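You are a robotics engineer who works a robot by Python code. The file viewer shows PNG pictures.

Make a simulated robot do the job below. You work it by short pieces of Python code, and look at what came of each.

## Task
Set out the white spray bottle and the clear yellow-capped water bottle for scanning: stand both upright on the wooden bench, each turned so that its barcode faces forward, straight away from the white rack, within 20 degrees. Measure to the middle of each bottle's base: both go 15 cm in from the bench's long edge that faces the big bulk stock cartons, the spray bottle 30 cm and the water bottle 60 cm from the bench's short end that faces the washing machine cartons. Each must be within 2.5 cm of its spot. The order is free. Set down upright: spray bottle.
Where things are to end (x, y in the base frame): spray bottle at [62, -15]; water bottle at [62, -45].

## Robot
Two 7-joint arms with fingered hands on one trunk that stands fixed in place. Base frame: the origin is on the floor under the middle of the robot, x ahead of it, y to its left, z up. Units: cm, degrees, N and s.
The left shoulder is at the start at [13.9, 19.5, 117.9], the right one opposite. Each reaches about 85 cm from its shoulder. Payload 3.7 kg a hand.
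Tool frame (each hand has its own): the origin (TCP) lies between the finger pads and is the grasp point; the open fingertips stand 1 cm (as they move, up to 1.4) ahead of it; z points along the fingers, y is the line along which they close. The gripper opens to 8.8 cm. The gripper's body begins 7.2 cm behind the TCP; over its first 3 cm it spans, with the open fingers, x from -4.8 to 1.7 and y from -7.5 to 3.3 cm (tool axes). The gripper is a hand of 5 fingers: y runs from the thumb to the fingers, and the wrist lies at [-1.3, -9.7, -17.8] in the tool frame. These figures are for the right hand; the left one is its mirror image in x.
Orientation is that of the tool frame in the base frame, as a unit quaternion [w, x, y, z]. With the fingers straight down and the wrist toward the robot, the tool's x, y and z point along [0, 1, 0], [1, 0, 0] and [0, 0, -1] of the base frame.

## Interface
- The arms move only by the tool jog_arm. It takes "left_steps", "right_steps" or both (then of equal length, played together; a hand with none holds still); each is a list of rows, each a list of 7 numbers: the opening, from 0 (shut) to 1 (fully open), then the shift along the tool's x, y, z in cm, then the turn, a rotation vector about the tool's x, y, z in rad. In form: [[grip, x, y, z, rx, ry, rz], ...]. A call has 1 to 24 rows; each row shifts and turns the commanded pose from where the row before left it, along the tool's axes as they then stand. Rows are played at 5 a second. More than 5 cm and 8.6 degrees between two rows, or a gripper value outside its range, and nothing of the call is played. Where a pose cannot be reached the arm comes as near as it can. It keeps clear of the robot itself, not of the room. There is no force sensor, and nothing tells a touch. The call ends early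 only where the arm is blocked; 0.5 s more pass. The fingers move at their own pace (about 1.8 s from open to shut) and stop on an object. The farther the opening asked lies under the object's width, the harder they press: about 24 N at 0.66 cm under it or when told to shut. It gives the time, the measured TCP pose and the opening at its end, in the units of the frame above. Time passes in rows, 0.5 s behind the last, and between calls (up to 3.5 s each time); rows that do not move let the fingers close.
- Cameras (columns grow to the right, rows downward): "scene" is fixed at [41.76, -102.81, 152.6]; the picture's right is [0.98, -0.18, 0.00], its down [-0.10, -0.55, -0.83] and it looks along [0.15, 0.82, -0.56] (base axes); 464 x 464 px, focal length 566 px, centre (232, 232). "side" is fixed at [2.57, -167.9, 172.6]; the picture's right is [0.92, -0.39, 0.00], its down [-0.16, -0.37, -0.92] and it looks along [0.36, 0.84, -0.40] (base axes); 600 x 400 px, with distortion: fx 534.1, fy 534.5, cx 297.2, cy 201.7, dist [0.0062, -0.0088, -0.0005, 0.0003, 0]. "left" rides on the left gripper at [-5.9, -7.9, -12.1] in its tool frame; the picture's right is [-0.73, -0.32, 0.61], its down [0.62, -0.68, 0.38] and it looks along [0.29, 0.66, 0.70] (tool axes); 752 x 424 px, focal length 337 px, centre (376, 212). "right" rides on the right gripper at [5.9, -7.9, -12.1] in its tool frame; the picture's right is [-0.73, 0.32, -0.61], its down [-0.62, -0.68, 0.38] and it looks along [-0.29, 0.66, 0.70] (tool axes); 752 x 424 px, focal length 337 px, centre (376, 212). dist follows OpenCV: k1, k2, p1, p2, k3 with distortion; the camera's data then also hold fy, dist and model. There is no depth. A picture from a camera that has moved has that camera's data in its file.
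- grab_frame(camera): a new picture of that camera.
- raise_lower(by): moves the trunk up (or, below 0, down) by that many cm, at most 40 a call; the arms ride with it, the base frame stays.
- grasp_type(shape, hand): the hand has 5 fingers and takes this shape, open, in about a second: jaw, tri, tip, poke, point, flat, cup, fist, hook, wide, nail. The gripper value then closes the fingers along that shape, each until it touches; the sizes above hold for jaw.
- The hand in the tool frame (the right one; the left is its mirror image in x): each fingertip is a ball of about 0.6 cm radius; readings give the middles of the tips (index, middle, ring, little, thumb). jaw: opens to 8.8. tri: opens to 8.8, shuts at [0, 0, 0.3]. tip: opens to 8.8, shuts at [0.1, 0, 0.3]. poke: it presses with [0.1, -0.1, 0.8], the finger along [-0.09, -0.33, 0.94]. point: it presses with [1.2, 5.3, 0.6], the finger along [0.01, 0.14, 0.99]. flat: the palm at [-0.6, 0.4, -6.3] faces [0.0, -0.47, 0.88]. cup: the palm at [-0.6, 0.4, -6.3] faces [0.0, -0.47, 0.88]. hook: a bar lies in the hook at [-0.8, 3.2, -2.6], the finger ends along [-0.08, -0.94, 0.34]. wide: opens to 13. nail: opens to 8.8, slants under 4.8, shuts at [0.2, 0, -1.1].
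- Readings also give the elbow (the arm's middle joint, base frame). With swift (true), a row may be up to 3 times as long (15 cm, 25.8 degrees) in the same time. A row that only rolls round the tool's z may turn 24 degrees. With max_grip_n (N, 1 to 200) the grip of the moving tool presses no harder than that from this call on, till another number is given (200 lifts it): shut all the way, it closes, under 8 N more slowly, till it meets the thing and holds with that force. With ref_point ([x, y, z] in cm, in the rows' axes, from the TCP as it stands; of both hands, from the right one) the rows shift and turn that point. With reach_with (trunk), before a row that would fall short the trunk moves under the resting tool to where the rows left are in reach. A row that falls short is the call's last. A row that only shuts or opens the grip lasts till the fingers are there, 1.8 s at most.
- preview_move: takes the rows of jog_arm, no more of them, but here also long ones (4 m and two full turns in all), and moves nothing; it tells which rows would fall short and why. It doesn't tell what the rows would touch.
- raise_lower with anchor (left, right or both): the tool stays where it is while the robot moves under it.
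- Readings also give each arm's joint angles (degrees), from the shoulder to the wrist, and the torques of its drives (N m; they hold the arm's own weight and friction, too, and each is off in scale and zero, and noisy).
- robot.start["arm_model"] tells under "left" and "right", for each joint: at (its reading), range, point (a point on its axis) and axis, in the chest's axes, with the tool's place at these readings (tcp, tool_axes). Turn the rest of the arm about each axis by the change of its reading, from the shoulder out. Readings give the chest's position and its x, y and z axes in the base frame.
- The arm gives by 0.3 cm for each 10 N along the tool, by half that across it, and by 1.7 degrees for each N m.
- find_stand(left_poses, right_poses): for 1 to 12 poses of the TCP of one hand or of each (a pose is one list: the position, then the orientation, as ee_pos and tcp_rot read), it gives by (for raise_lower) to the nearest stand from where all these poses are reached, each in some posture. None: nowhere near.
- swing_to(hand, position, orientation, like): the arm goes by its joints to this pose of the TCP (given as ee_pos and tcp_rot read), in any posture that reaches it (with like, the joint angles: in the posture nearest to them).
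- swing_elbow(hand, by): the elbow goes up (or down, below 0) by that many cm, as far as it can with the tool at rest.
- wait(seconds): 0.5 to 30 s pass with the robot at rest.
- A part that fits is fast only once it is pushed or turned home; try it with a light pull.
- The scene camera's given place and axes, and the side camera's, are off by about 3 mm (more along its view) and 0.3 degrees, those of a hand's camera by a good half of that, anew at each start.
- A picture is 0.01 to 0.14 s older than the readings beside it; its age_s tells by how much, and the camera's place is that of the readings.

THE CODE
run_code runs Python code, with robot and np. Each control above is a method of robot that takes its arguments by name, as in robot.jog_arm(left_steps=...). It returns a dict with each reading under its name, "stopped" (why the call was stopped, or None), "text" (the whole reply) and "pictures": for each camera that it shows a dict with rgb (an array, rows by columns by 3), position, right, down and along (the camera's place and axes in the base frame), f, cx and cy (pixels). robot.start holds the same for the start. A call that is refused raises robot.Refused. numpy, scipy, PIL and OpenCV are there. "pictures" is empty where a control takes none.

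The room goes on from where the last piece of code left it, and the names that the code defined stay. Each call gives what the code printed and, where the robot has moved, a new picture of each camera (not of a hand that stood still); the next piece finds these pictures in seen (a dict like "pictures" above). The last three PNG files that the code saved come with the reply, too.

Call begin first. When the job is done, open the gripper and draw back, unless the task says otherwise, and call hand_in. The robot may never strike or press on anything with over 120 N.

Request:
begin()

```text
The code runs in /workdir/runs/start0.
t: 0.0
left_ee_pos: [48.98, -8.81, 118.92]
left_tcp_rot: [0.0, 0.707, 0.707, 0.001]
left_finger_gap: 8.74
left_shape: jaw
left_fingertips: [[-0.52, 4.92, 0.17], [0.88, 5.0, 0.27], [2.38, 5.0, 0.0], [3.63, 4.85, -1.58], [-0.01, -4.95, 0.11]]
left_joint angles: [129.3, 9.7, -76.0, 110.1, -100.6, 105.6, -82.9]
left_joint torques: [12.59, 1.96, 8.85, -3.31, -0.57, -0.08, -0.04]
left_elbow: [44.27, 22.11, 131.13]
right_ee_pos: [37.76, -46.31, 123.21]
right_tcp_rot: [0.0, 0.707, 0.707, -0.001]
right_finger_gap: 8.76
right_shape: jaw
right_fingertips: [[0.53, 4.88, 0.22], [-1.01, 4.92, 0.27], [-2.28, 4.98, -0.04], [-3.68, 4.82, -1.6], [0.06, -4.97, 0.07]]
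right_joint angles: [7.6, 78.4, 71.7, 116.2, 93.5, -115.2, 16.7]
right_joint torques: [3.76, 15.84, 5.17, -0.82, -0.15, 0.42, -0.03]
right_elbow: [13.75, -52.72, 114.04]
trunk travel left (down, up): [-20.0, 21.5]
chest position: [11.99, 0.08, 118.4]
chest axes: [[0.954, 0.0004, -0.2998], [-0.0004, 1.0, 0.0], [0.2998, 0.0001, 0.954]]
at 0 s; pictures: scene, right, left, side
```

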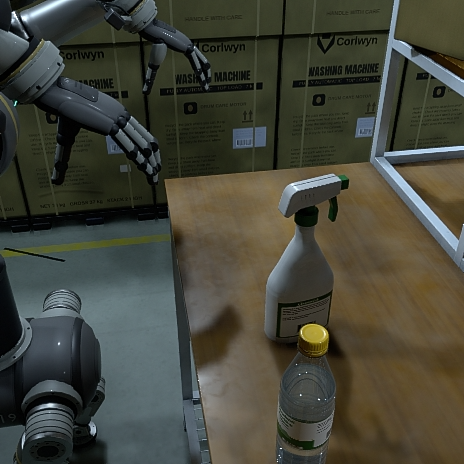

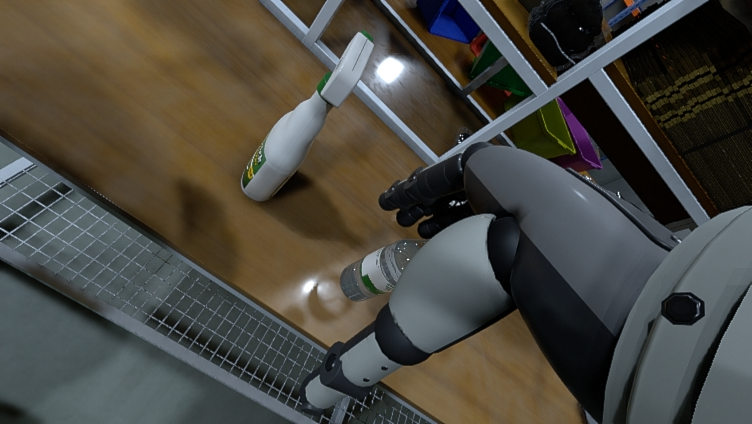

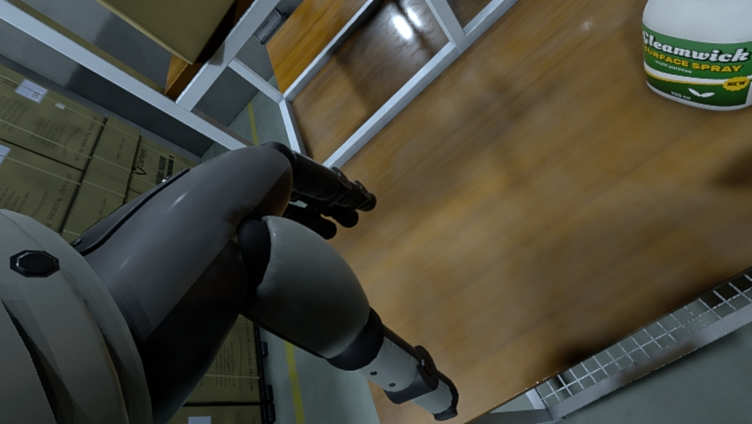

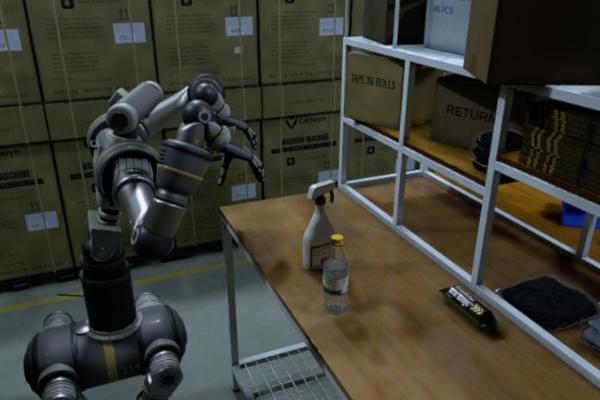

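```python
import numpy as np, json
from PIL import Image
S=robot.start
print(S.keys())
for k,v in S.items():
    if k not in('pictures','text'): print(k,v)
for c,p in S['pictures'].items():
    print(c,{k:(v if k!='rgb' else v.shape) for k,v in p.items()})
def crop(p,box,s,name):
    im=Image.fromarray(p['rgb']).crop(box); im=im.resize((int(im.width*s),int(im.height*s)),Image.LANCZOS); im.save(name)
P0=S['pictures']
crop(P0['scene'],(220,160,400,464),3.5,'a.png')
crop(P0['side'],(270,160,390,330),6,'b.png')
crop(P0['right'],(200,20,460,330),3.5,'c.png')
```

```text
dict_keys(['stopped', 'text', 't', 'left_ee_pos', 'left_tcp_rot', 'left_finger_gap', 'left_shape', 'left_fingertips', 'left_joint angles', 'left_joint torques', 'left_elbow', 'right_ee_pos', 'right_tcp_rot', 'right_finger_gap', 'right_shape', 'right_fingertips', 'right_joint angles', 'right_joint torques', 'right_elbow', 'trunk travel left (down, up)', 'chest position', 'chest axes', 'pictures', 'arm_model'])
stopped None
t 0.0
left_ee_pos [48.98, -8.81, 118.92]
left_tcp_rot [0.0, 0.707, 0.707, 0.001]
left_finger_gap 8.74
left_shape jaw
left_fingertips [[-0.52, 4.92, 0.17], [0.88, 5.0, 0.27], [2.38, 5.0, 0.0], [3.63, 4.85, -1.58], [-0.01, -4.95, 0.11]]
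left_joint angles [129.3, 9.7, -76.0, 110.1, -100.6, 105.6, -82.9]
left_joint torques [12.59, 1.96, 8.85, -3.31, -0.57, -0.08, -0.04]
left_elbow [44.27, 22.11, 131.13]
right_ee_pos [37.76, -46.31, 123.21]
right_tcp_rot [0.0, 0.707, 0.707, -0.001]
right_finger_gap 8.76
right_shape jaw
right_fingertips [[0.53, 4.88, 0.22], [-1.01, 4.92, 0.27], [-2.28, 4.98, -0.04], [-3.68, 4.82, -1.6], [0.06, -4.97, 0.07]]
right_joint angles [7.6, 78.4, 71.7, 116.2, 93.5, -115.2, 16.7]
right_joint torques [3.76, 15.84, 5.17, -0.82, -0.15, 0.42, -0.03]
right_elbow [13.75, -52.72, 114.04]
trunk travel left (down, up) [-20.0, 21.5]
chest position [11.99, 0.08, 118.4]
chest axes [[0.954, 0.0004, -0.2998], [-0.0004, 1.0, 0.0], [0.2998, 0.0001, 0.954]]
arm_model {'left': {'at': [129.28, 9.69, -75.97, 110.06, -100.56, 105.57, -82.9], 'range': [[-66.0, 170.0], [-23.0, 147.0], [-147.0, 147.0], [2.0, 144.0], [-164.0, 164.0], [-115.0, 115.0], [-172.0, 172.0]], 'point': [[2.0, 12.5, 0.0], [2.0, 19.5, 0.0], [9.62, 21.18, 6.23], [27.31, 22.23, 21.64], [26.61, 12.32, 24.28], [20.61, -7.65, 25.52], [25.08, -7.65, 22.32]], 'axis': [[0.0, -1.0, 0.0], [-0.6332, 0.0, 0.774], [-0.763, -0.1683, -0.6241], [0.6458, -0.239, -0.7251], [0.2872, 0.956, -0.0593], [0.577, -0.1233, 0.8074], [-0.8136, -0.0002, 0.5815]], 'slides': [False, False, False, False, False, False, False], 'tcp': [35.18, -8.9, 11.46], 'tool_axes': [[-0.0004, 1.0, -0.0001], [0.954, 0.0004, 0.2998], [0.2998, 0.0, -0.954]]}, 'right': {'at': [7.58, 78.39, 71.66, 116.16, 93.53, -115.17, 16.7], 'range': [[-66.0, 170.0], [-23.0, 147.0], [-147.0, 147.0], [2.0, 144.0], [-164.0, 164.0], [-115.0, 115.0], [-172.0, 172.0]], 'point': [[2.0, -12.5, 0.0], [2.0, -19.5, 0.0], [2.26, -29.28, -1.99], [3.45, -52.67, -3.75], [5.33, -53.0, 6.35], [8.63, -47.56, 26.25],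 [13.11, -47.56, 23.05]], 'axis': [[0.0, -1.0, 0.0], [-0.9913, 0.0, -0.1319], [0.0265, -0.9796, -0.1994], [-0.9816, -0.0633, 0.1803], [0.1581, 0.2605, 0.9524], [0.1675, -0.9577, 0.2341], [0.8135, 0.0001, -0.5816]], 'slides': [False, False, False, False, False, False, False], 'tcp': [23.2, -46.3, 12.19], 'tool_axes': [[-0.0003, 1.0, -0.0003], [0.954, 0.0004, 0.2997], [0.2997, -0.0002, -0.954]]}}
scene {'position': array([  41.76, -102.81,  152.6 ]), 'right': array([ 0.9833, -0.182 ,  0.    ]), 'down': array([-0.1014, -0.5478, -0.8304]), 'along': array([ 0.1511,  0.8165, -0.5571]), 'f': 565.9, 'cx': 232.0, 'cy': 232.0, 'age_s': 0.102, 'rgb': (464, 464, 3)}
right {'position': array([ 29.99, -40.26, 135.15]), 'right': array([ 0.3222, -0.7262,  0.6073]), 'down': array([-0.6818, -0.6231, -0.3833]), 'along': array([ 0.6567, -0.2905, -0.6959]), 'f': 337.1, 'cx': 376.0, 'cy': 212.0, 'age_s': 0.038, 'rgb': (424, 752, 3)}
left {'position': array([ 41.06, -14.95, 131.13]), 'right': array([-0.3231, -0.7272, -0.6057]), 'down': array([-0.6818,  0.6228, -0.384 ]), 'along': array([ 0.6565,  0.2889, -0.6969]), 'f': 337.1, 'cx': 376.0, 'cy': 212.0, 'age_s': 0.034, 'rgb': (424, 752, 3)}
side {'position': array([   2.57, -167.9 ,  172.6 ]), 'right': array([ 0.9216, -0.3881,  0.    ]), 'down': array([-0.1562, -0.371 , -0.9154]), 'along': array([ 0.3553,  0.8436, -0.4026]), 'f': 534.1, 'cx': 297.2, 'cy': 201.7, 'fy': 534.5, 'dist': array([ 0.0062, -0.0088, -0.0005,  0.0003,  0.    ]), 'model': 'radial', 'age_s': 0.075, 'rgb': (400, 600, 3)}
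at 0 s; pictures: a.png, b.png, c.png
```

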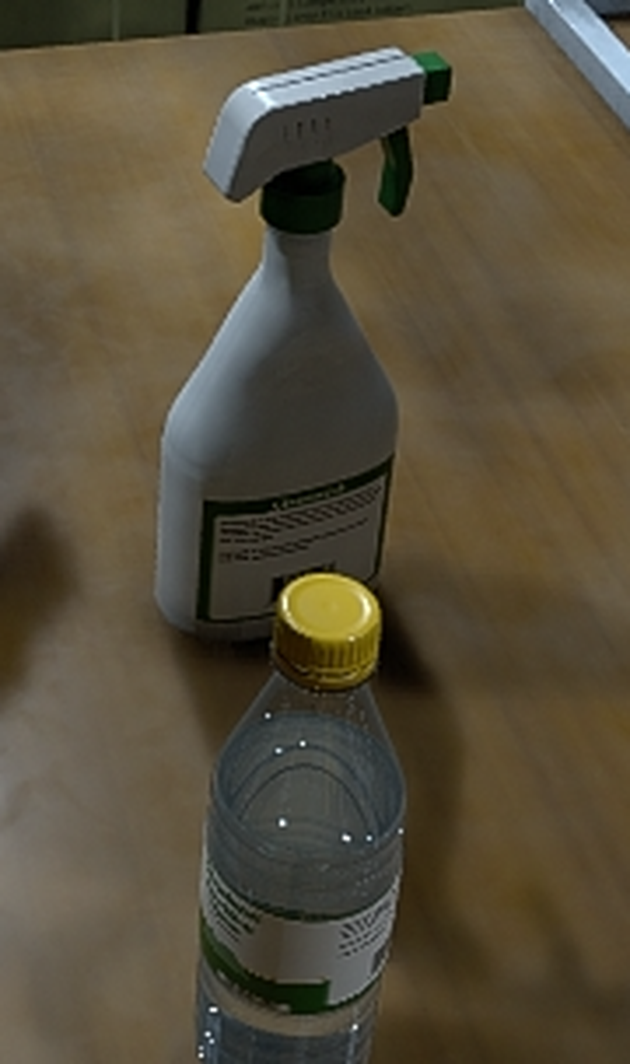

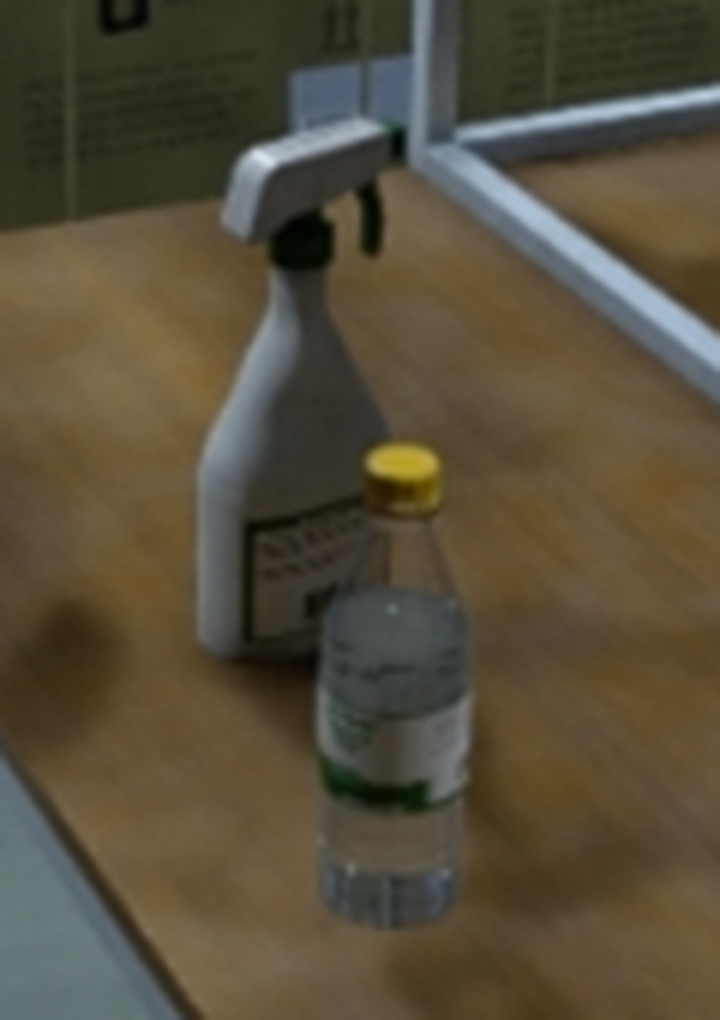

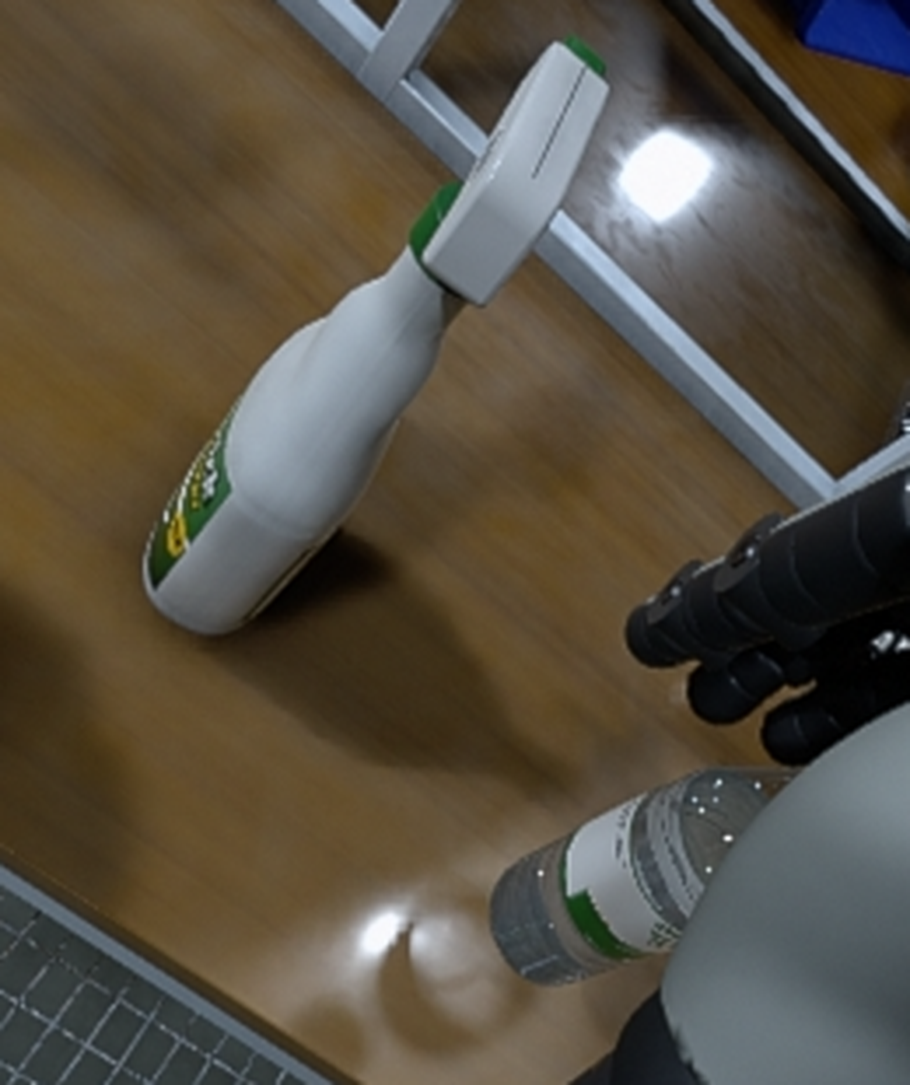

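```python
import cv2
from scipy.spatial.transform import Rotation as Rot
np.set_printoptions(precision=2,suppress=True,linewidth=160)
def ray(p,u,v):
    if 'dist' in p:
        K=np.array([[p['f'],0,p['cx']],[0,p['fy'],p['cy']],[0,0,1]])
        x,y=cv2.undistortPoints(np.array([[[u,v]]],float),K,np.array(p['dist']))[0,0]
    else: x,y=(u-p['cx'])/p['f'],(v-p['cy'])/p['f']
    d=p['along']+x*p['right']+y*p['down']; return np.array(p['position']),d/np.linalg.norm(d)
def tri(*obs):
    A=np.zeros((3,3));b=np.zeros(3);rs=[ray(*o) for o in obs]
    for o,d in rs:
        M=np.eye(3)-np.outer(d,d);A+=M;b+=M@o
    X=np.linalg.solve(A,b)
    return X,np.array([np.linalg.norm(np.cross(X-o,d)) for o,d in rs])
def onz(p,u,v,z):
    o,d=ray(p,u,v);return o+d*(z-o[2])/d[2]
def proj(p,X):
    X=np.atleast_2d(np.array(X,float))-p['position']
    x=X@p['right']/(X@p['along']);y=X@p['down']/(X@p['along'])
    if 'dist' in p:
        k1,k2,p1,p2,k3=p['dist'];r2=x*x+y*y;s=1+k1*r2+k2*r2*r2
        x,y=x*s+2*p1*x*y+p2*(r2+2*x*x),y*s+p1*(r2+2*y*y)+2*p2*x*y
    return np.c_[p['cx']+p['f']*x,p['cy']+p.get('fy',p['f'])*y]
sc,sd,rc,lc=P0['scene'],P0['side'],P0['right'],P0['left']
print('cap',tri((sc,313.7,332.9),(sd,337,237.2)))
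print('corner',tri((sc,165,179.5),(sd,220,208)))
print('rack foot',tri((sc,371,163),(sd,339,188)))
print('nozzle',tri((sc,220+440/3.5,160+60/3.5),(sd,270+398/6,160+130/6),(rc,200+587/3.5,20+52/3.5)))
print('tail',tri((sc,220+218/3.5,160+185/3.5),(sd,270+235/6,160+232/6),(rc,200+455/3.5,20+285/3.5)))
crop(sc,(0,0,464,464),2.2,'a.png');crop(sd,(0,0,600,400),2.2,'b.png');crop(lc,(560,0,752,140),5,'c.png')
```

```text
cap (array([ 58.46, -60.96, 109.92]), array([0.08, 0.08]))
corner (array([47.8 , 16.55, 87.78]), array([0.33, 0.33]))
rack foot (array([100.22,  18.29,  86.79]), array([0.02, 0.02]))
nozzle (array([ 69.66, -38.05, 115.17]), array([0.33, 0.24, 0.1 ]))
tail (array([ 60.29, -39.74, 111.72]), array([0.17, 0.03, 0.18]))
at 0 s; pictures: a.png, b.png, c.png
```

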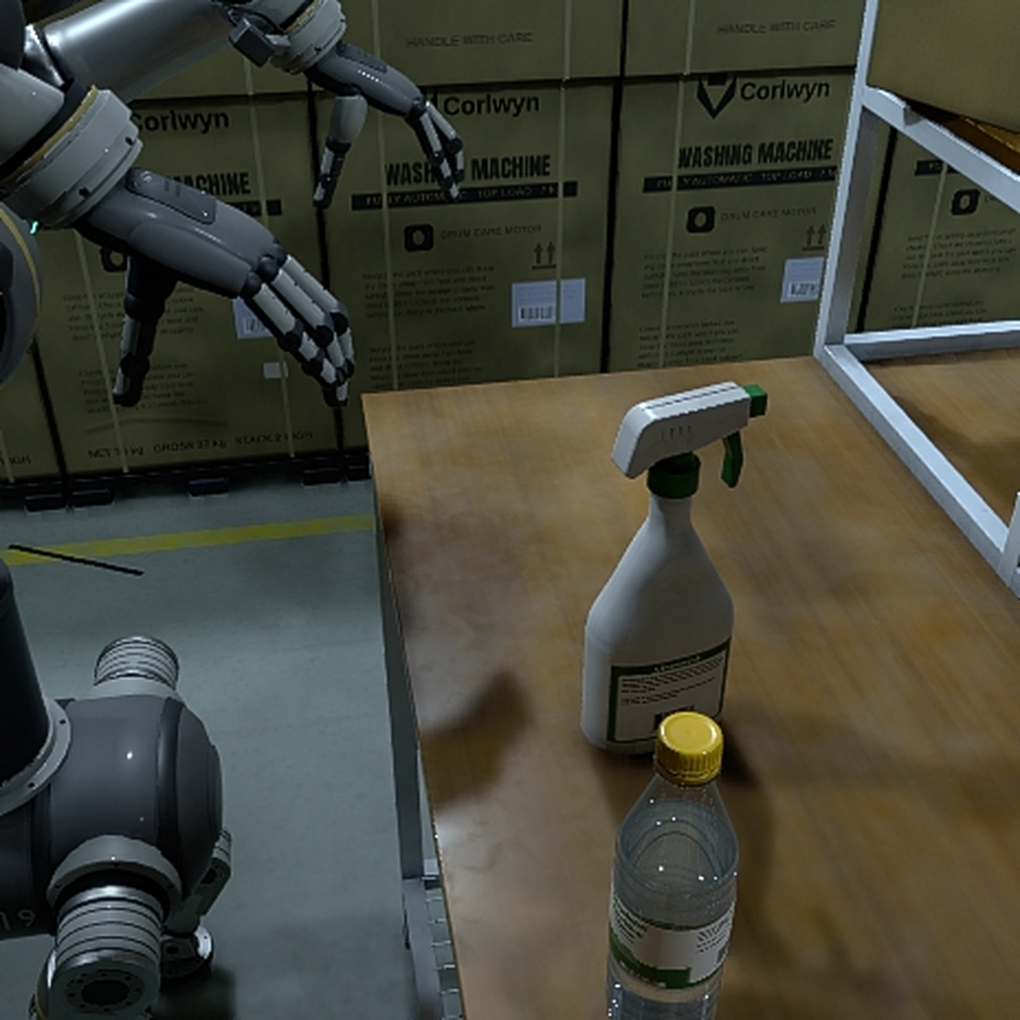

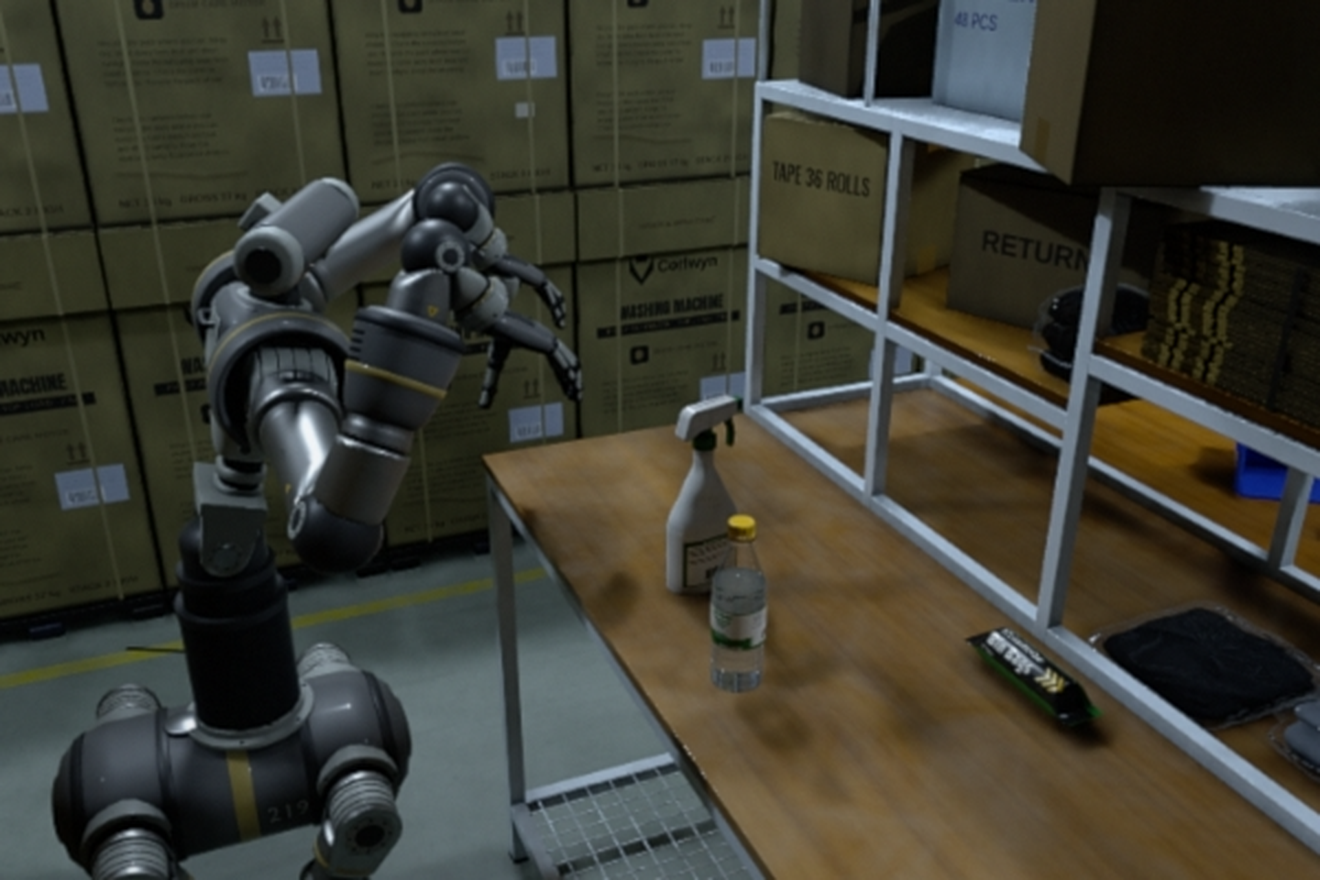

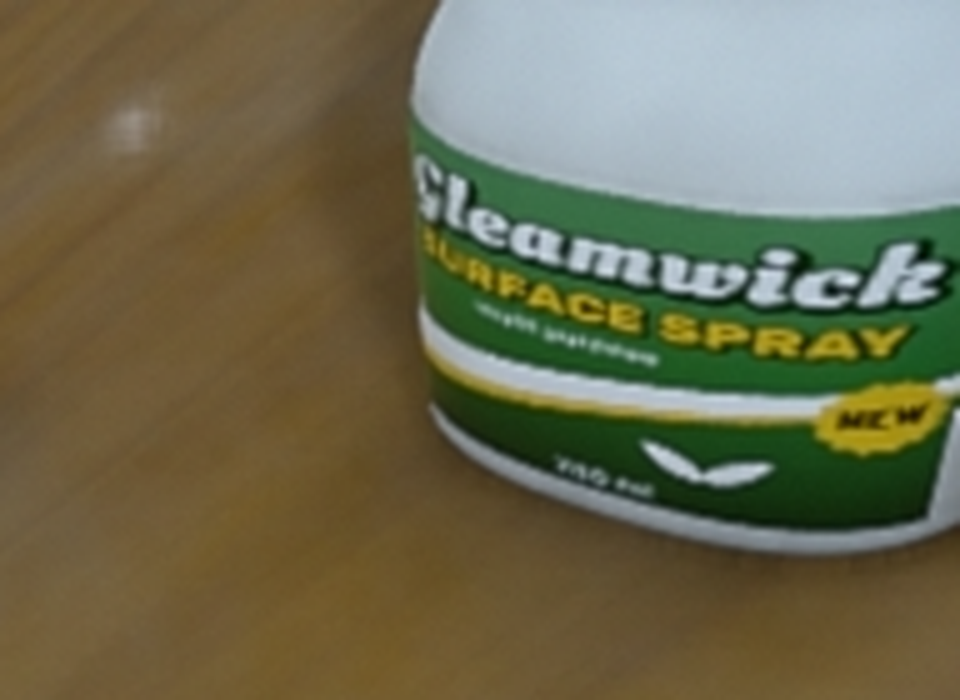

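```python
for z in (86,87,88,89):
    print(z)
    print(' scene edge',[onz(sc,u/2.2,v/2.2,z)[:2] for u,v in[(362,395),(400,630),(466,1015),(600,375),(810,356)]])
    print(' side edge',[onz(sd,u/2.2,v/2.2,z)[:2] for u,v in[(484,457),(620,660),(770,878),(660,428)]])
    print(' right edge',[onz(rc,u,v,z)[:2] for u,v in[(0,128),(200,262),(294,330)]])
    print(' left edge',[onz(lc,u,v,z)[:2] for u,v in[(752,266),(560,372),(480,417),(377,415),(362,380)]])
    print(' water base',onz(sd,270+390/6,160+895/6,z),onz(rc,200+535/3.5,20+918/3.5,z))
def overlay(p,polys,name,s=2,box=None):
    im=cv2.resize(p['rgb'],None,fx=s,fy=s,interpolation=cv2.INTER_CUBIC).copy()
    for P,col in polys:
        q=(proj(p,P))*s
        cv2.polylines(im,[np.round(q*16).astype(np.int32)],False,col,1,cv2.LINE_AA,4)
    if box: im=im[int(box[1]*s):int(box[3]*s),int(box[0]*s):int(box[2]*s)]
    Image.fromarray(im).save(name)
edge=np.array([[47,y,88] for y in np.linspace(-90,15,30)]+[[x,15,88] for x in np.linspace(47,100,10)])
overlay(sc,[(edge,(255,0,0))],'a.png');overlay(rc,[(edge[5:22],(255,0,0))],'b.png');overlay(lc,[(edge[12:],(255,0,0))],'c.png')
```

```text
86
 scene edge [array([47.77, 20.5 ]), array([ 47.42, -21.24]), array([ 47.34, -58.02]), array([74.99, 20.32]), array([100.47,  20.48])]
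 side edge [array([48.78, 19.91]), array([ 48.07, -48.6 ]), array([ 48.02, -89.75]), array([82.93, 19.91])]
 right edge [array([ 47.96, -14.3 ]), array([ 47.79, -40.43]), array([ 47.06, -56.95])]
 left edge [array([ 46.94, -28.25]), array([46.9 , -7.95]), array([46.8 ,  2.96]), array([52.95, 17.17]), array([58.32, 17.96])]
 water base [ 60.01 -58.43  86.  ] [ 59.6  -62.54  86.  ]
87
 scene edge [array([47.67, 18.65]), array([ 47.34, -22.47]), array([ 47.26, -58.7 ]), array([74.49, 18.47]), array([99.59, 18.63])]
 side edge [array([48.24, 17.74]), array([ 47.55, -49.98]), array([ 47.49, -90.66]), array([82.  , 17.74])]
 right edge [array([ 47.6 , -14.83]), array([ 47.42, -40.43]), array([ 46.72, -56.61])]
 left edge [array([ 46.81, -27.95]), array([46.77, -8.11]), array([46.68,  2.56]), array([52.68, 16.46]), array([57.94, 17.23])]
 water base [ 59.34 -59.7   87.  ] [ 58.99 -62.09  87.  ]
88
 scene edge [array([47.58, 16.8 ]), array([ 47.25, -23.69]), array([ 47.18, -59.37]), array([73.99, 16.62]), array([98.7 , 16.77])]
 side edge [array([47.71, 15.57]), array([ 47.02, -51.36]), array([ 46.97, -91.56]), array([81.07, 15.57])]
 right edge [array([ 47.23, -15.36]), array([ 47.06, -40.43]), array([ 46.37, -56.27])]
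 left edge [array([ 46.68, -27.66]), array([46.64, -8.26]), array([46.55,  2.16]), array([52.42, 15.74]), array([57.56, 16.51])]
 water base [ 58.68 -60.96  88.  ] [ 58.39 -61.63  88.  ]
89
 scene edge [array([47.49, 14.95]), array([ 47.17, -24.92]), array([ 47.09, -60.04]), array([73.49, 14.77]), array([97.82, 14.92])]
 side edge [array([47.18, 13.4 ]), array([ 46.5 , -52.74]), array([ 46.44, -92.46]), array([80.15, 13.4 ])]
 right edge [array([ 46.86, -15.89]), array([ 46.7 , -40.42]), array([ 46.02, -55.93])]
 left edge [array([ 46.55, -27.36]), array([46.51, -8.42]), array([46.42,  1.77]), array([52.16, 15.03]), array([57.17, 15.78])]
 water base [ 58.02 -62.23  89.  ] [ 57.79 -61.18  89.  ]
at 0 s; pictures: a.png, b.png, c.png
```

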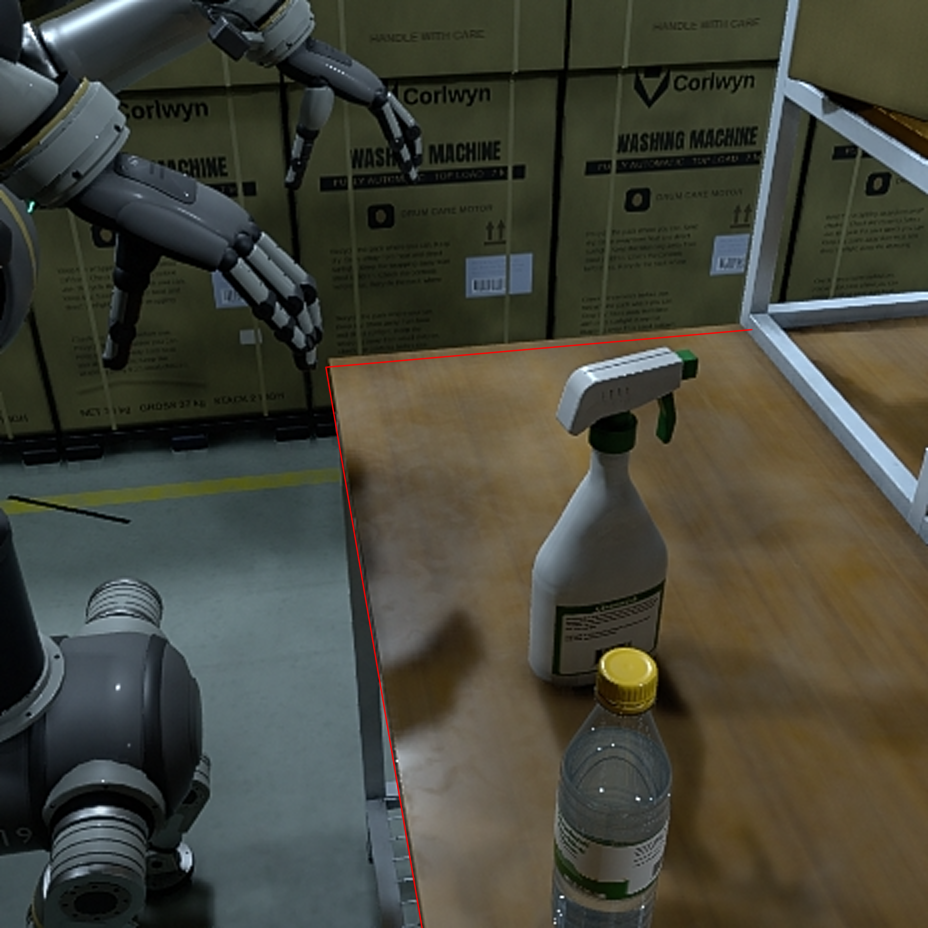

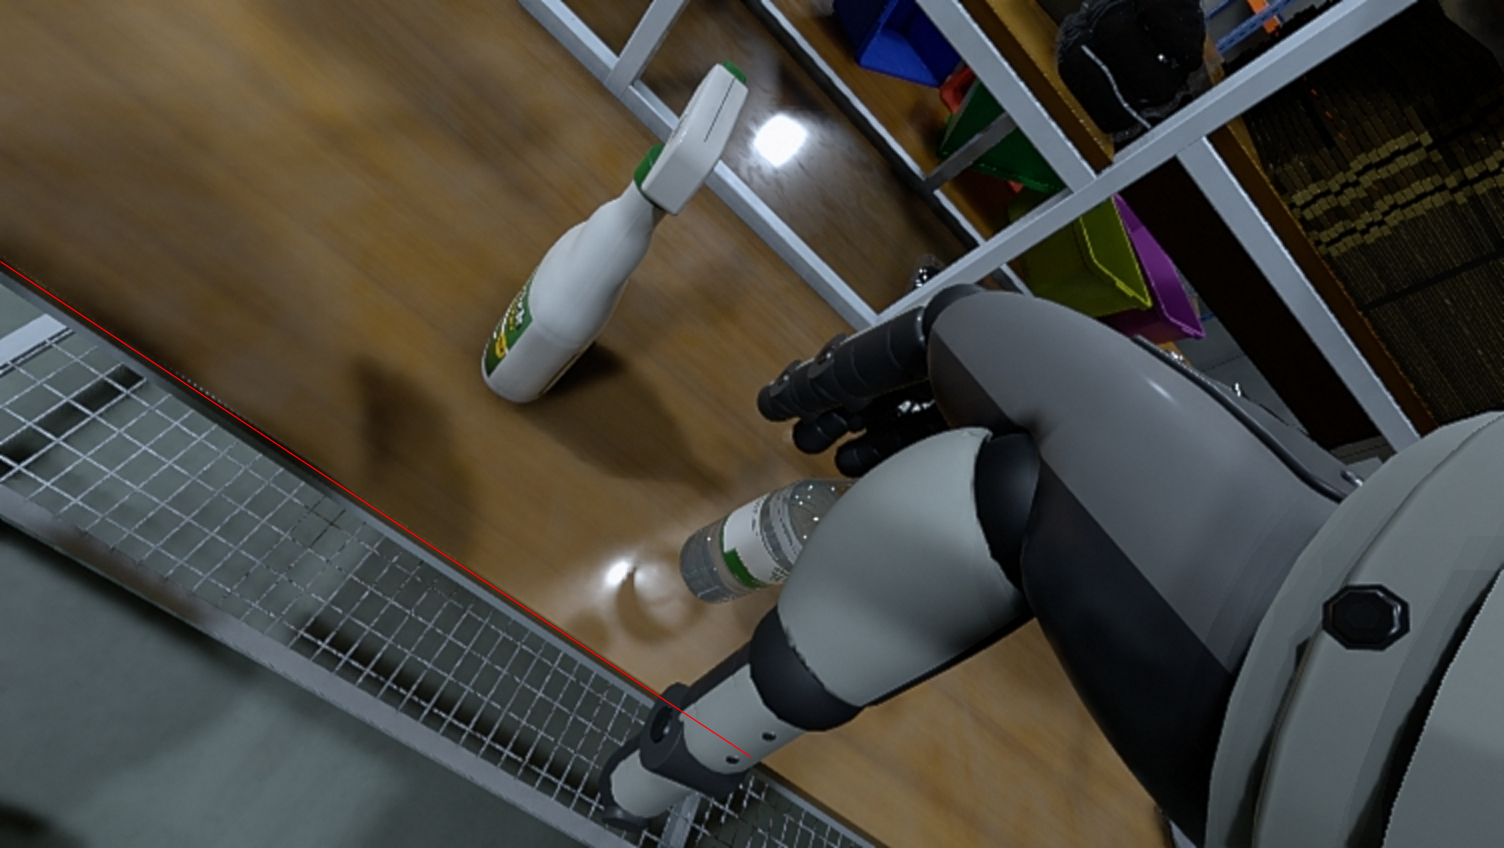

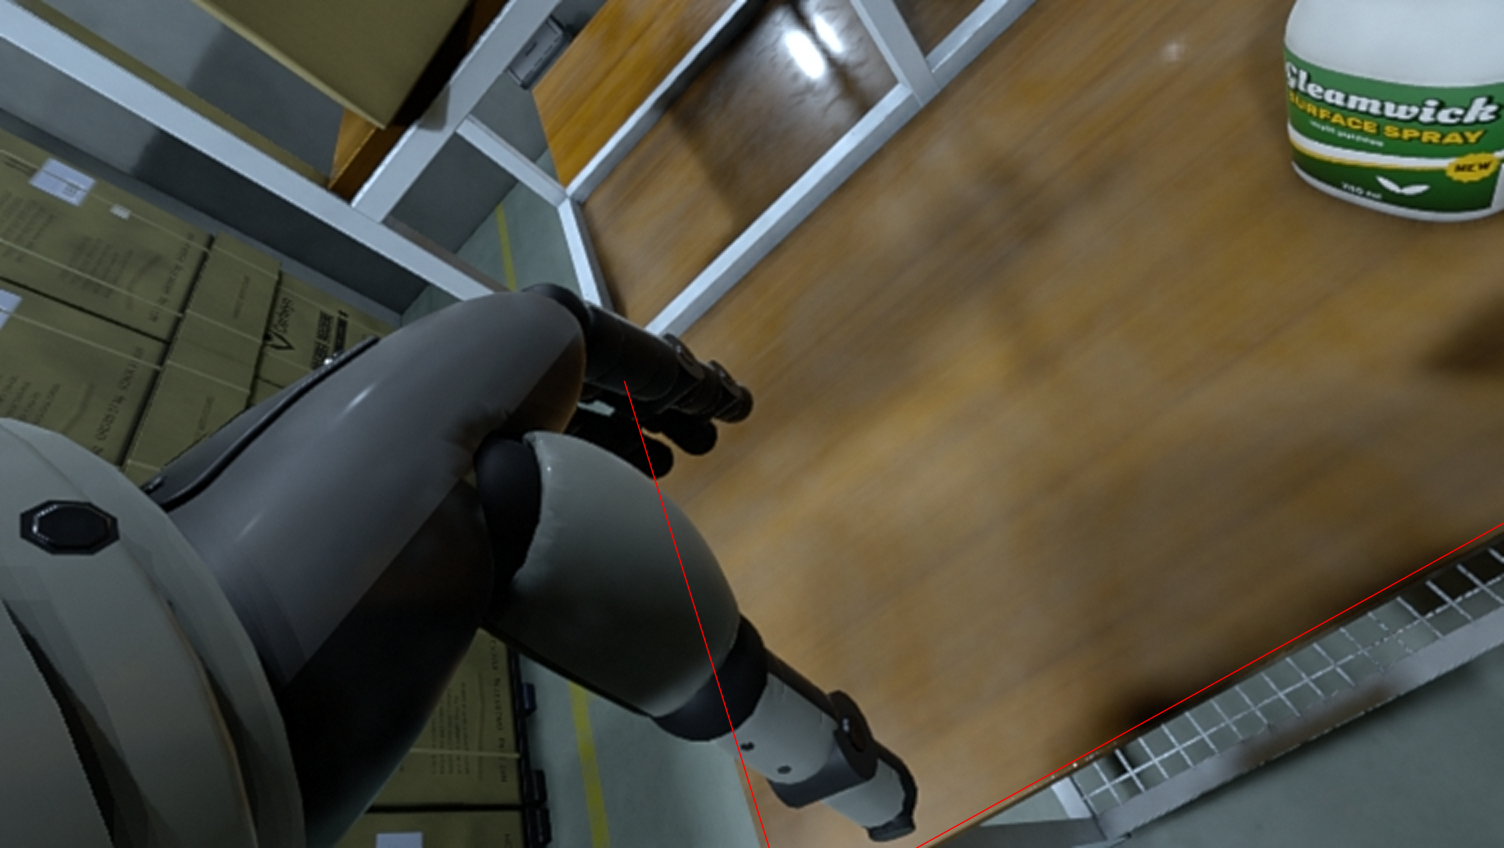

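```python
print('collar',tri((sc,220+302/3.5,160+205/3.5),(sd,270+302/6,160+245/6)))
print('head top front',tri((sc,220+405/3.5,160+52/3.5),(sd,270+370/6,160+122/6),(rc,200+582/3.5,20+66/3.5)))
def Rdown(yaw):
    a=np.radians(yaw);y=np.array([np.cos(a),np.sin(a),0]);z=np.array([0,0,-1.]);return np.c_[np.cross(y,z),y,z]
def quat(R):
    q=Rot.from_matrix(R).as_quat();return [float(q[3]),float(q[0]),float(q[1]),float(q[2])]
def mat(q): return Rot.from_quat([q[1],q[2],q[3],q[0]]).as_matrix()
def pose(p,R): return [float(x) for x in p]+quat(R)
r=robot.find_stand(right_poses=[pose([63.7,-39.2,114],Rdown(100)),pose([63.7,-39.2,122],Rdown(100)),pose([63,-27,117],Rdown(50)),pose([62,-15,114],Rdown(0)),pose([62,-15,122],Rdown(0))])
print(r['text'] if isinstance(r,dict) else r)
for a in (-90,-60,-30,0,60,120,150,180):
    r=robot.find_stand(right_poses=[pose([58.5,-61,109],Rdown(a))]);print(a,r['text'])
    r=robot.find_stand(right_poses=[pose([62,-45,109],Rdown(a))]);print(a,r['text'])
```

```text
collar (array([ 64.01, -39.37, 110.28]), array([0.01, 0.01]))
head top front (array([ 68.02, -38.25, 115.76]), array([0.36, 0.1 , 0.28]))
by: None
-90 by: -10.0
-90 by: 0.0
-60 by: -10.0
-60 by: 0.0
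-30 by: -10.0
-30 by: 0.0
0 by: -10.0
0 by: 0.0
60 by: None
60 by: -10.0
120 by: None
120 by: -10.0
150 by: None
150 by: None
180 by: None
180 by: -10.0
at 0 s; pictures: scene, side
```

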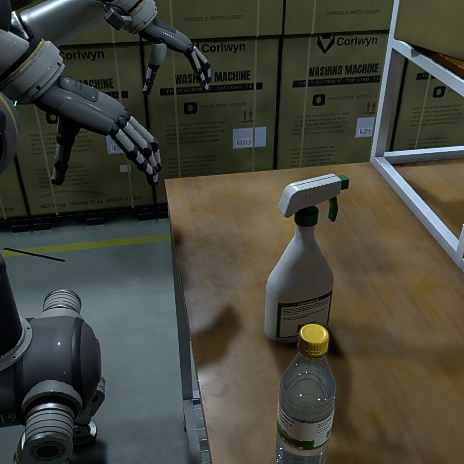

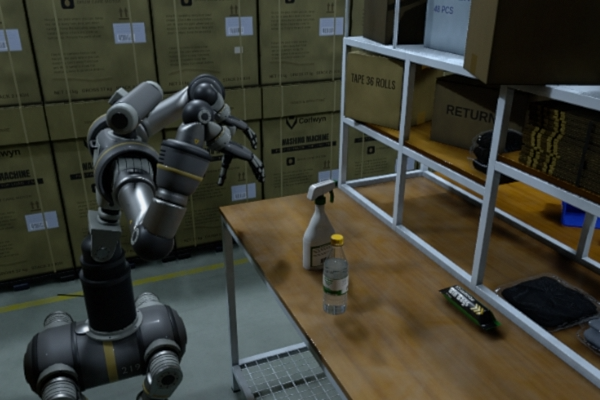

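```python
from scipy.optimize import least_squares
AM=S['arm_model']
def chest(r): return np.array(r['chest position']),np.array(r['chest axes']).T
def fk(h,q,ch,pts=False):
    m=AM[h];R=np.eye(3);t=np.zeros(3);P=[]
    for i in range(7):
        a=np.array(m['axis'][i]);p=np.array(m['point'][i]);P.append(R@p+t)
        Ri=Rot.from_rotvec(a/np.linalg.norm(a)*np.radians(q[i]-m['at'][i])).as_matrix()
        t=R@(p-Ri@p)+t;R=R@Ri
    c,C=ch
    pos=c+C@(R@np.array(m['tcp'])+t);RR=C@R@np.array(m['tool_axes']).T
    if pts: return pos,RR,np.array([c+C@p for p in P])
    return pos,RR
ch0=chest(S)
for h in('left','right'):
    print(fk(h,S[h+'_joint angles'],ch0,True))
def ik(h,p,R,ch,q0,w=0.002):
    rg=np.array(AM[h]['range']);q0=np.clip(q0,rg[:,0]+3.01,rg[:,1]-3.01)
    def f(q):
        a,B=fk(h,q,ch)
        return np.r_[a-p,30*Rot.from_matrix(B@R.T).as_rotvec(),w*(q-q0)]
    s=least_squares(f,q0,bounds=(rg[:,0]+3,rg[:,1]-3),max_nfev=60)
    return s.x,np.linalg.norm(s.fun[:6])
print(robot.preview_move(right_steps=[[1,0,5,0,0,0,0]])['text'])
for a in (60,80,100):
  for z in (114,118):
    print(a,z,robot.find_stand(right_poses=[pose([64,-39.3,z],Rdown(a))])['text'])
```

```text
(array([ 49.  ,  -8.78, 118.78]), array([[-0.,  1.,  0.],
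       [ 1.,  0.,  0.],
       [ 0.,  0., -1.]]), array([[ 13.89,  12.58, 117.8 ],
       [ 13.89,  19.58, 117.8 ],
       [ 23.03,  21.27, 121.46],
       [ 44.52,  22.33, 130.87],
       [ 44.64,  12.42, 133.59],
       [ 39.29,  -7.56, 136.55],
       [ 42.6 ,  -7.55, 132.16]]))
(array([ 37.78, -46.21, 123.1 ]), array([[-0.,  1.,  0.],
       [ 1.,  0., -0.],
       [-0.,  0., -1.]]), array([[ 13.9 , -12.42, 117.8 ],
       [ 13.91, -19.42, 117.8 ],
       [ 13.56, -29.2 , 115.83],
       [ 14.18, -52.59, 113.79],
       [ 18.99, -52.91, 122.87],
       [ 28.08, -47.45, 140.87],
       [ 31.4 , -47.45, 136.48]]))
every row is in reach
right fingertips at the last pose, as now bent (base frame): [[47.7, -45.8, 123.0], [47.8, -47.2, 122.9], [47.8, -48.6, 123.2], [47.6, -49.9, 124.8], [37.8, -46.3, 123.1]]
60 114 by: -10.0
60 118 by: -10.0
80 114 by: -10.0
80 118 by: -10.0
100 114 by: -10.0
100 118 by: -10.0
at 0 s; pictures: scene, side
```

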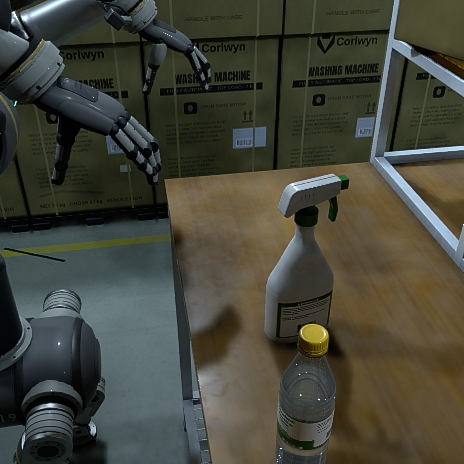

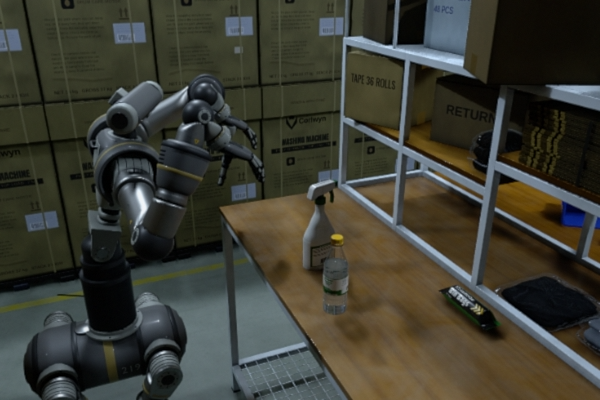

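```python
last=dict(S)
def upd(r):
    global last
    for k,v in r.items(): last[k]=v
    if r.get('stopped'): print('STOPPED',r['stopped'])
    return r
def cur(h): return np.array(last[h+'_ee_pos'],float),mat(last[h+'_tcp_rot'])
def rows_to(p0,R0,way,g,step=3.0,ang=6.0):
    rows=[];p,R=p0,R0
    for (p1,R1) in way:
        p1=np.array(p1,float);rv=Rot.from_matrix(R.T@R1).as_rotvec()
        n=max(1,int(np.ceil(max(np.linalg.norm(p1-p)/step,np.degrees(np.linalg.norm(rv))/ang)-1e-6)))
        d=(p1-p)/n;dR=Rot.from_rotvec(rv/n).as_matrix()
        for i in range(n):
            rows.append([float(g)]+[float(x) for x in R.T@d]+[float(x) for x in rv/n]);R=R@dR
        p=p1
    return rows
def stat(h):
    p,R=cur(h);print(h,'t',last['t'],'p',p,'y',R[:,1],'z',R[:,2],'gap',last[h+'_finger_gap'],'q',last[h+'_joint angles'],'elb',last[h+'_elbow'])
def prev(h,way,g=1,step=15,ang=20):
    rows=rows_to(*cur(h),way,g,step,ang);r=robot.preview_move(**{h+'_steps':rows});print(len(rows),r['text'])
def move(h,way,g,step=3.0,ang=6.0,**kw):
    rows=rows_to(*cur(h),way,g,step,ang)
    for i in range(0,len(rows),24):
        r=upd(robot.jog_arm(**{h+'_steps':rows[i:i+24]},**kw))
        if r.get('stopped'): print(r['text']);break
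    stat(h);p,R=cur(h);print('  err',p-way[-1][0],np.degrees(Rot.from_matrix(R@way[-1][1].T).as_rotvec()))
    return r
prev('left',[([44,22,122],Rdown(0))])
```

```text
3 every row is in reach
left fingertips at the last pose, as now bent (base frame): [[48.9, 21.4, 121.7], [49.0, 22.8, 121.6], [49.0, 24.2, 121.9], [48.8, 25.5, 123.5], [39.0, 21.9, 121.9]]
at 0 s; pictures: scene, side
```

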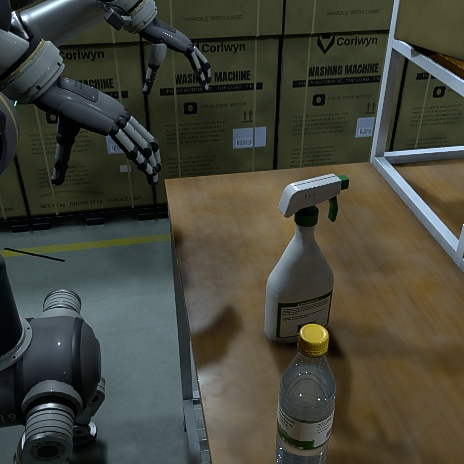

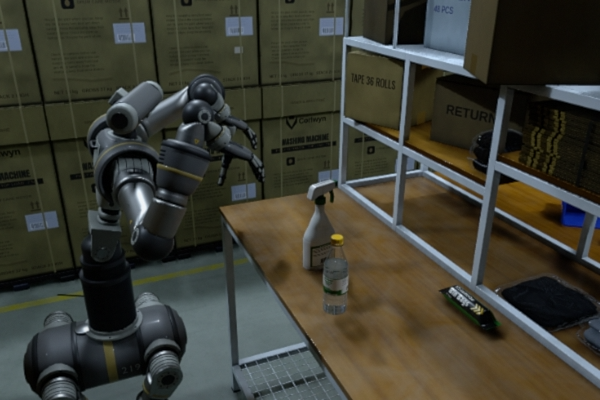

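```python
move('left',[([48,24,122],Rdown(0))],1)
print(last['chest position'],last['chest axes'])
r=upd(robot.raise_lower(by=-10));print(r['text'])
```

```text
left t 2.7 p [ 48.04  23.79 121.95] y [1. 0. 0.] z [ 0. -0. -1.] gap 8.74 q [131.0, 68.7, -69.9, 128.5, -88.8, 99.0, -121.0] elb [26.73, 49.51, 124.76]
  err [ 0.04 -0.21 -0.05] [-0.08 -0.08  0.  ]
[11.84, 0.11, 118.67] [[0.9553, 0.0001, -0.2955], [0.0, 1.0, 0.0002], [0.2955, -0.0002, 0.9553]]
t: 4.5
left_ee_pos: [47.73, 23.87, 112.19]
left_tcp_rot: [0.0, 0.707, 0.707, 0.001]
left_finger_gap: 8.76
left_shape: jaw
left_fingertips: [[-0.52, 4.92, 0.17], [0.88, 5.0, 0.27], [2.38, 5.0, 0.0], [3.63, 4.85, -1.58], [-0.01, -4.95, 0.11]]
left_joint angles: [131.9, 67.6, -34.9, 138.9, -77.8, 115.5, -111.6]
left_joint torques: [6.84, -1.08, 4.2, -5.14, -0.73, -0.34, -0.16]
left_elbow: [36.12, 49.34, 111.02]
right_ee_pos: [37.53, -46.27, 113.33]
right_tcp_rot: [0.001, 0.707, 0.707, -0.001]
right_finger_gap: 8.76
right_shape: jaw
right_fingertips: [[0.53, 4.88, 0.22], [-1.01, 4.92, 0.27], [-2.28, 4.98, -0.04], [-3.68, 4.82, -1.6], [0.06, -4.97, 0.07]]
right_joint angles: [-17.6, 71.0, 120.6, 120.2, 106.2, -115.3, 14.8]
right_joint torques: [-0.79, 9.35, 4.27, -1.14, -0.19, 0.48, -0.05]
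right_elbow: [14.85, -51.87, 103.43]
trunk travel left (down, up): [-10.0, 31.6]
chest position: [20.62, 0.02, 108.48]
chest axes: [[0.8076, -0.0001, -0.5898], [0.0, 1.0, -0.0001], [0.5898, 0.0001, 0.8076]]
at 4 s; pictures: scene, right, left, side
```

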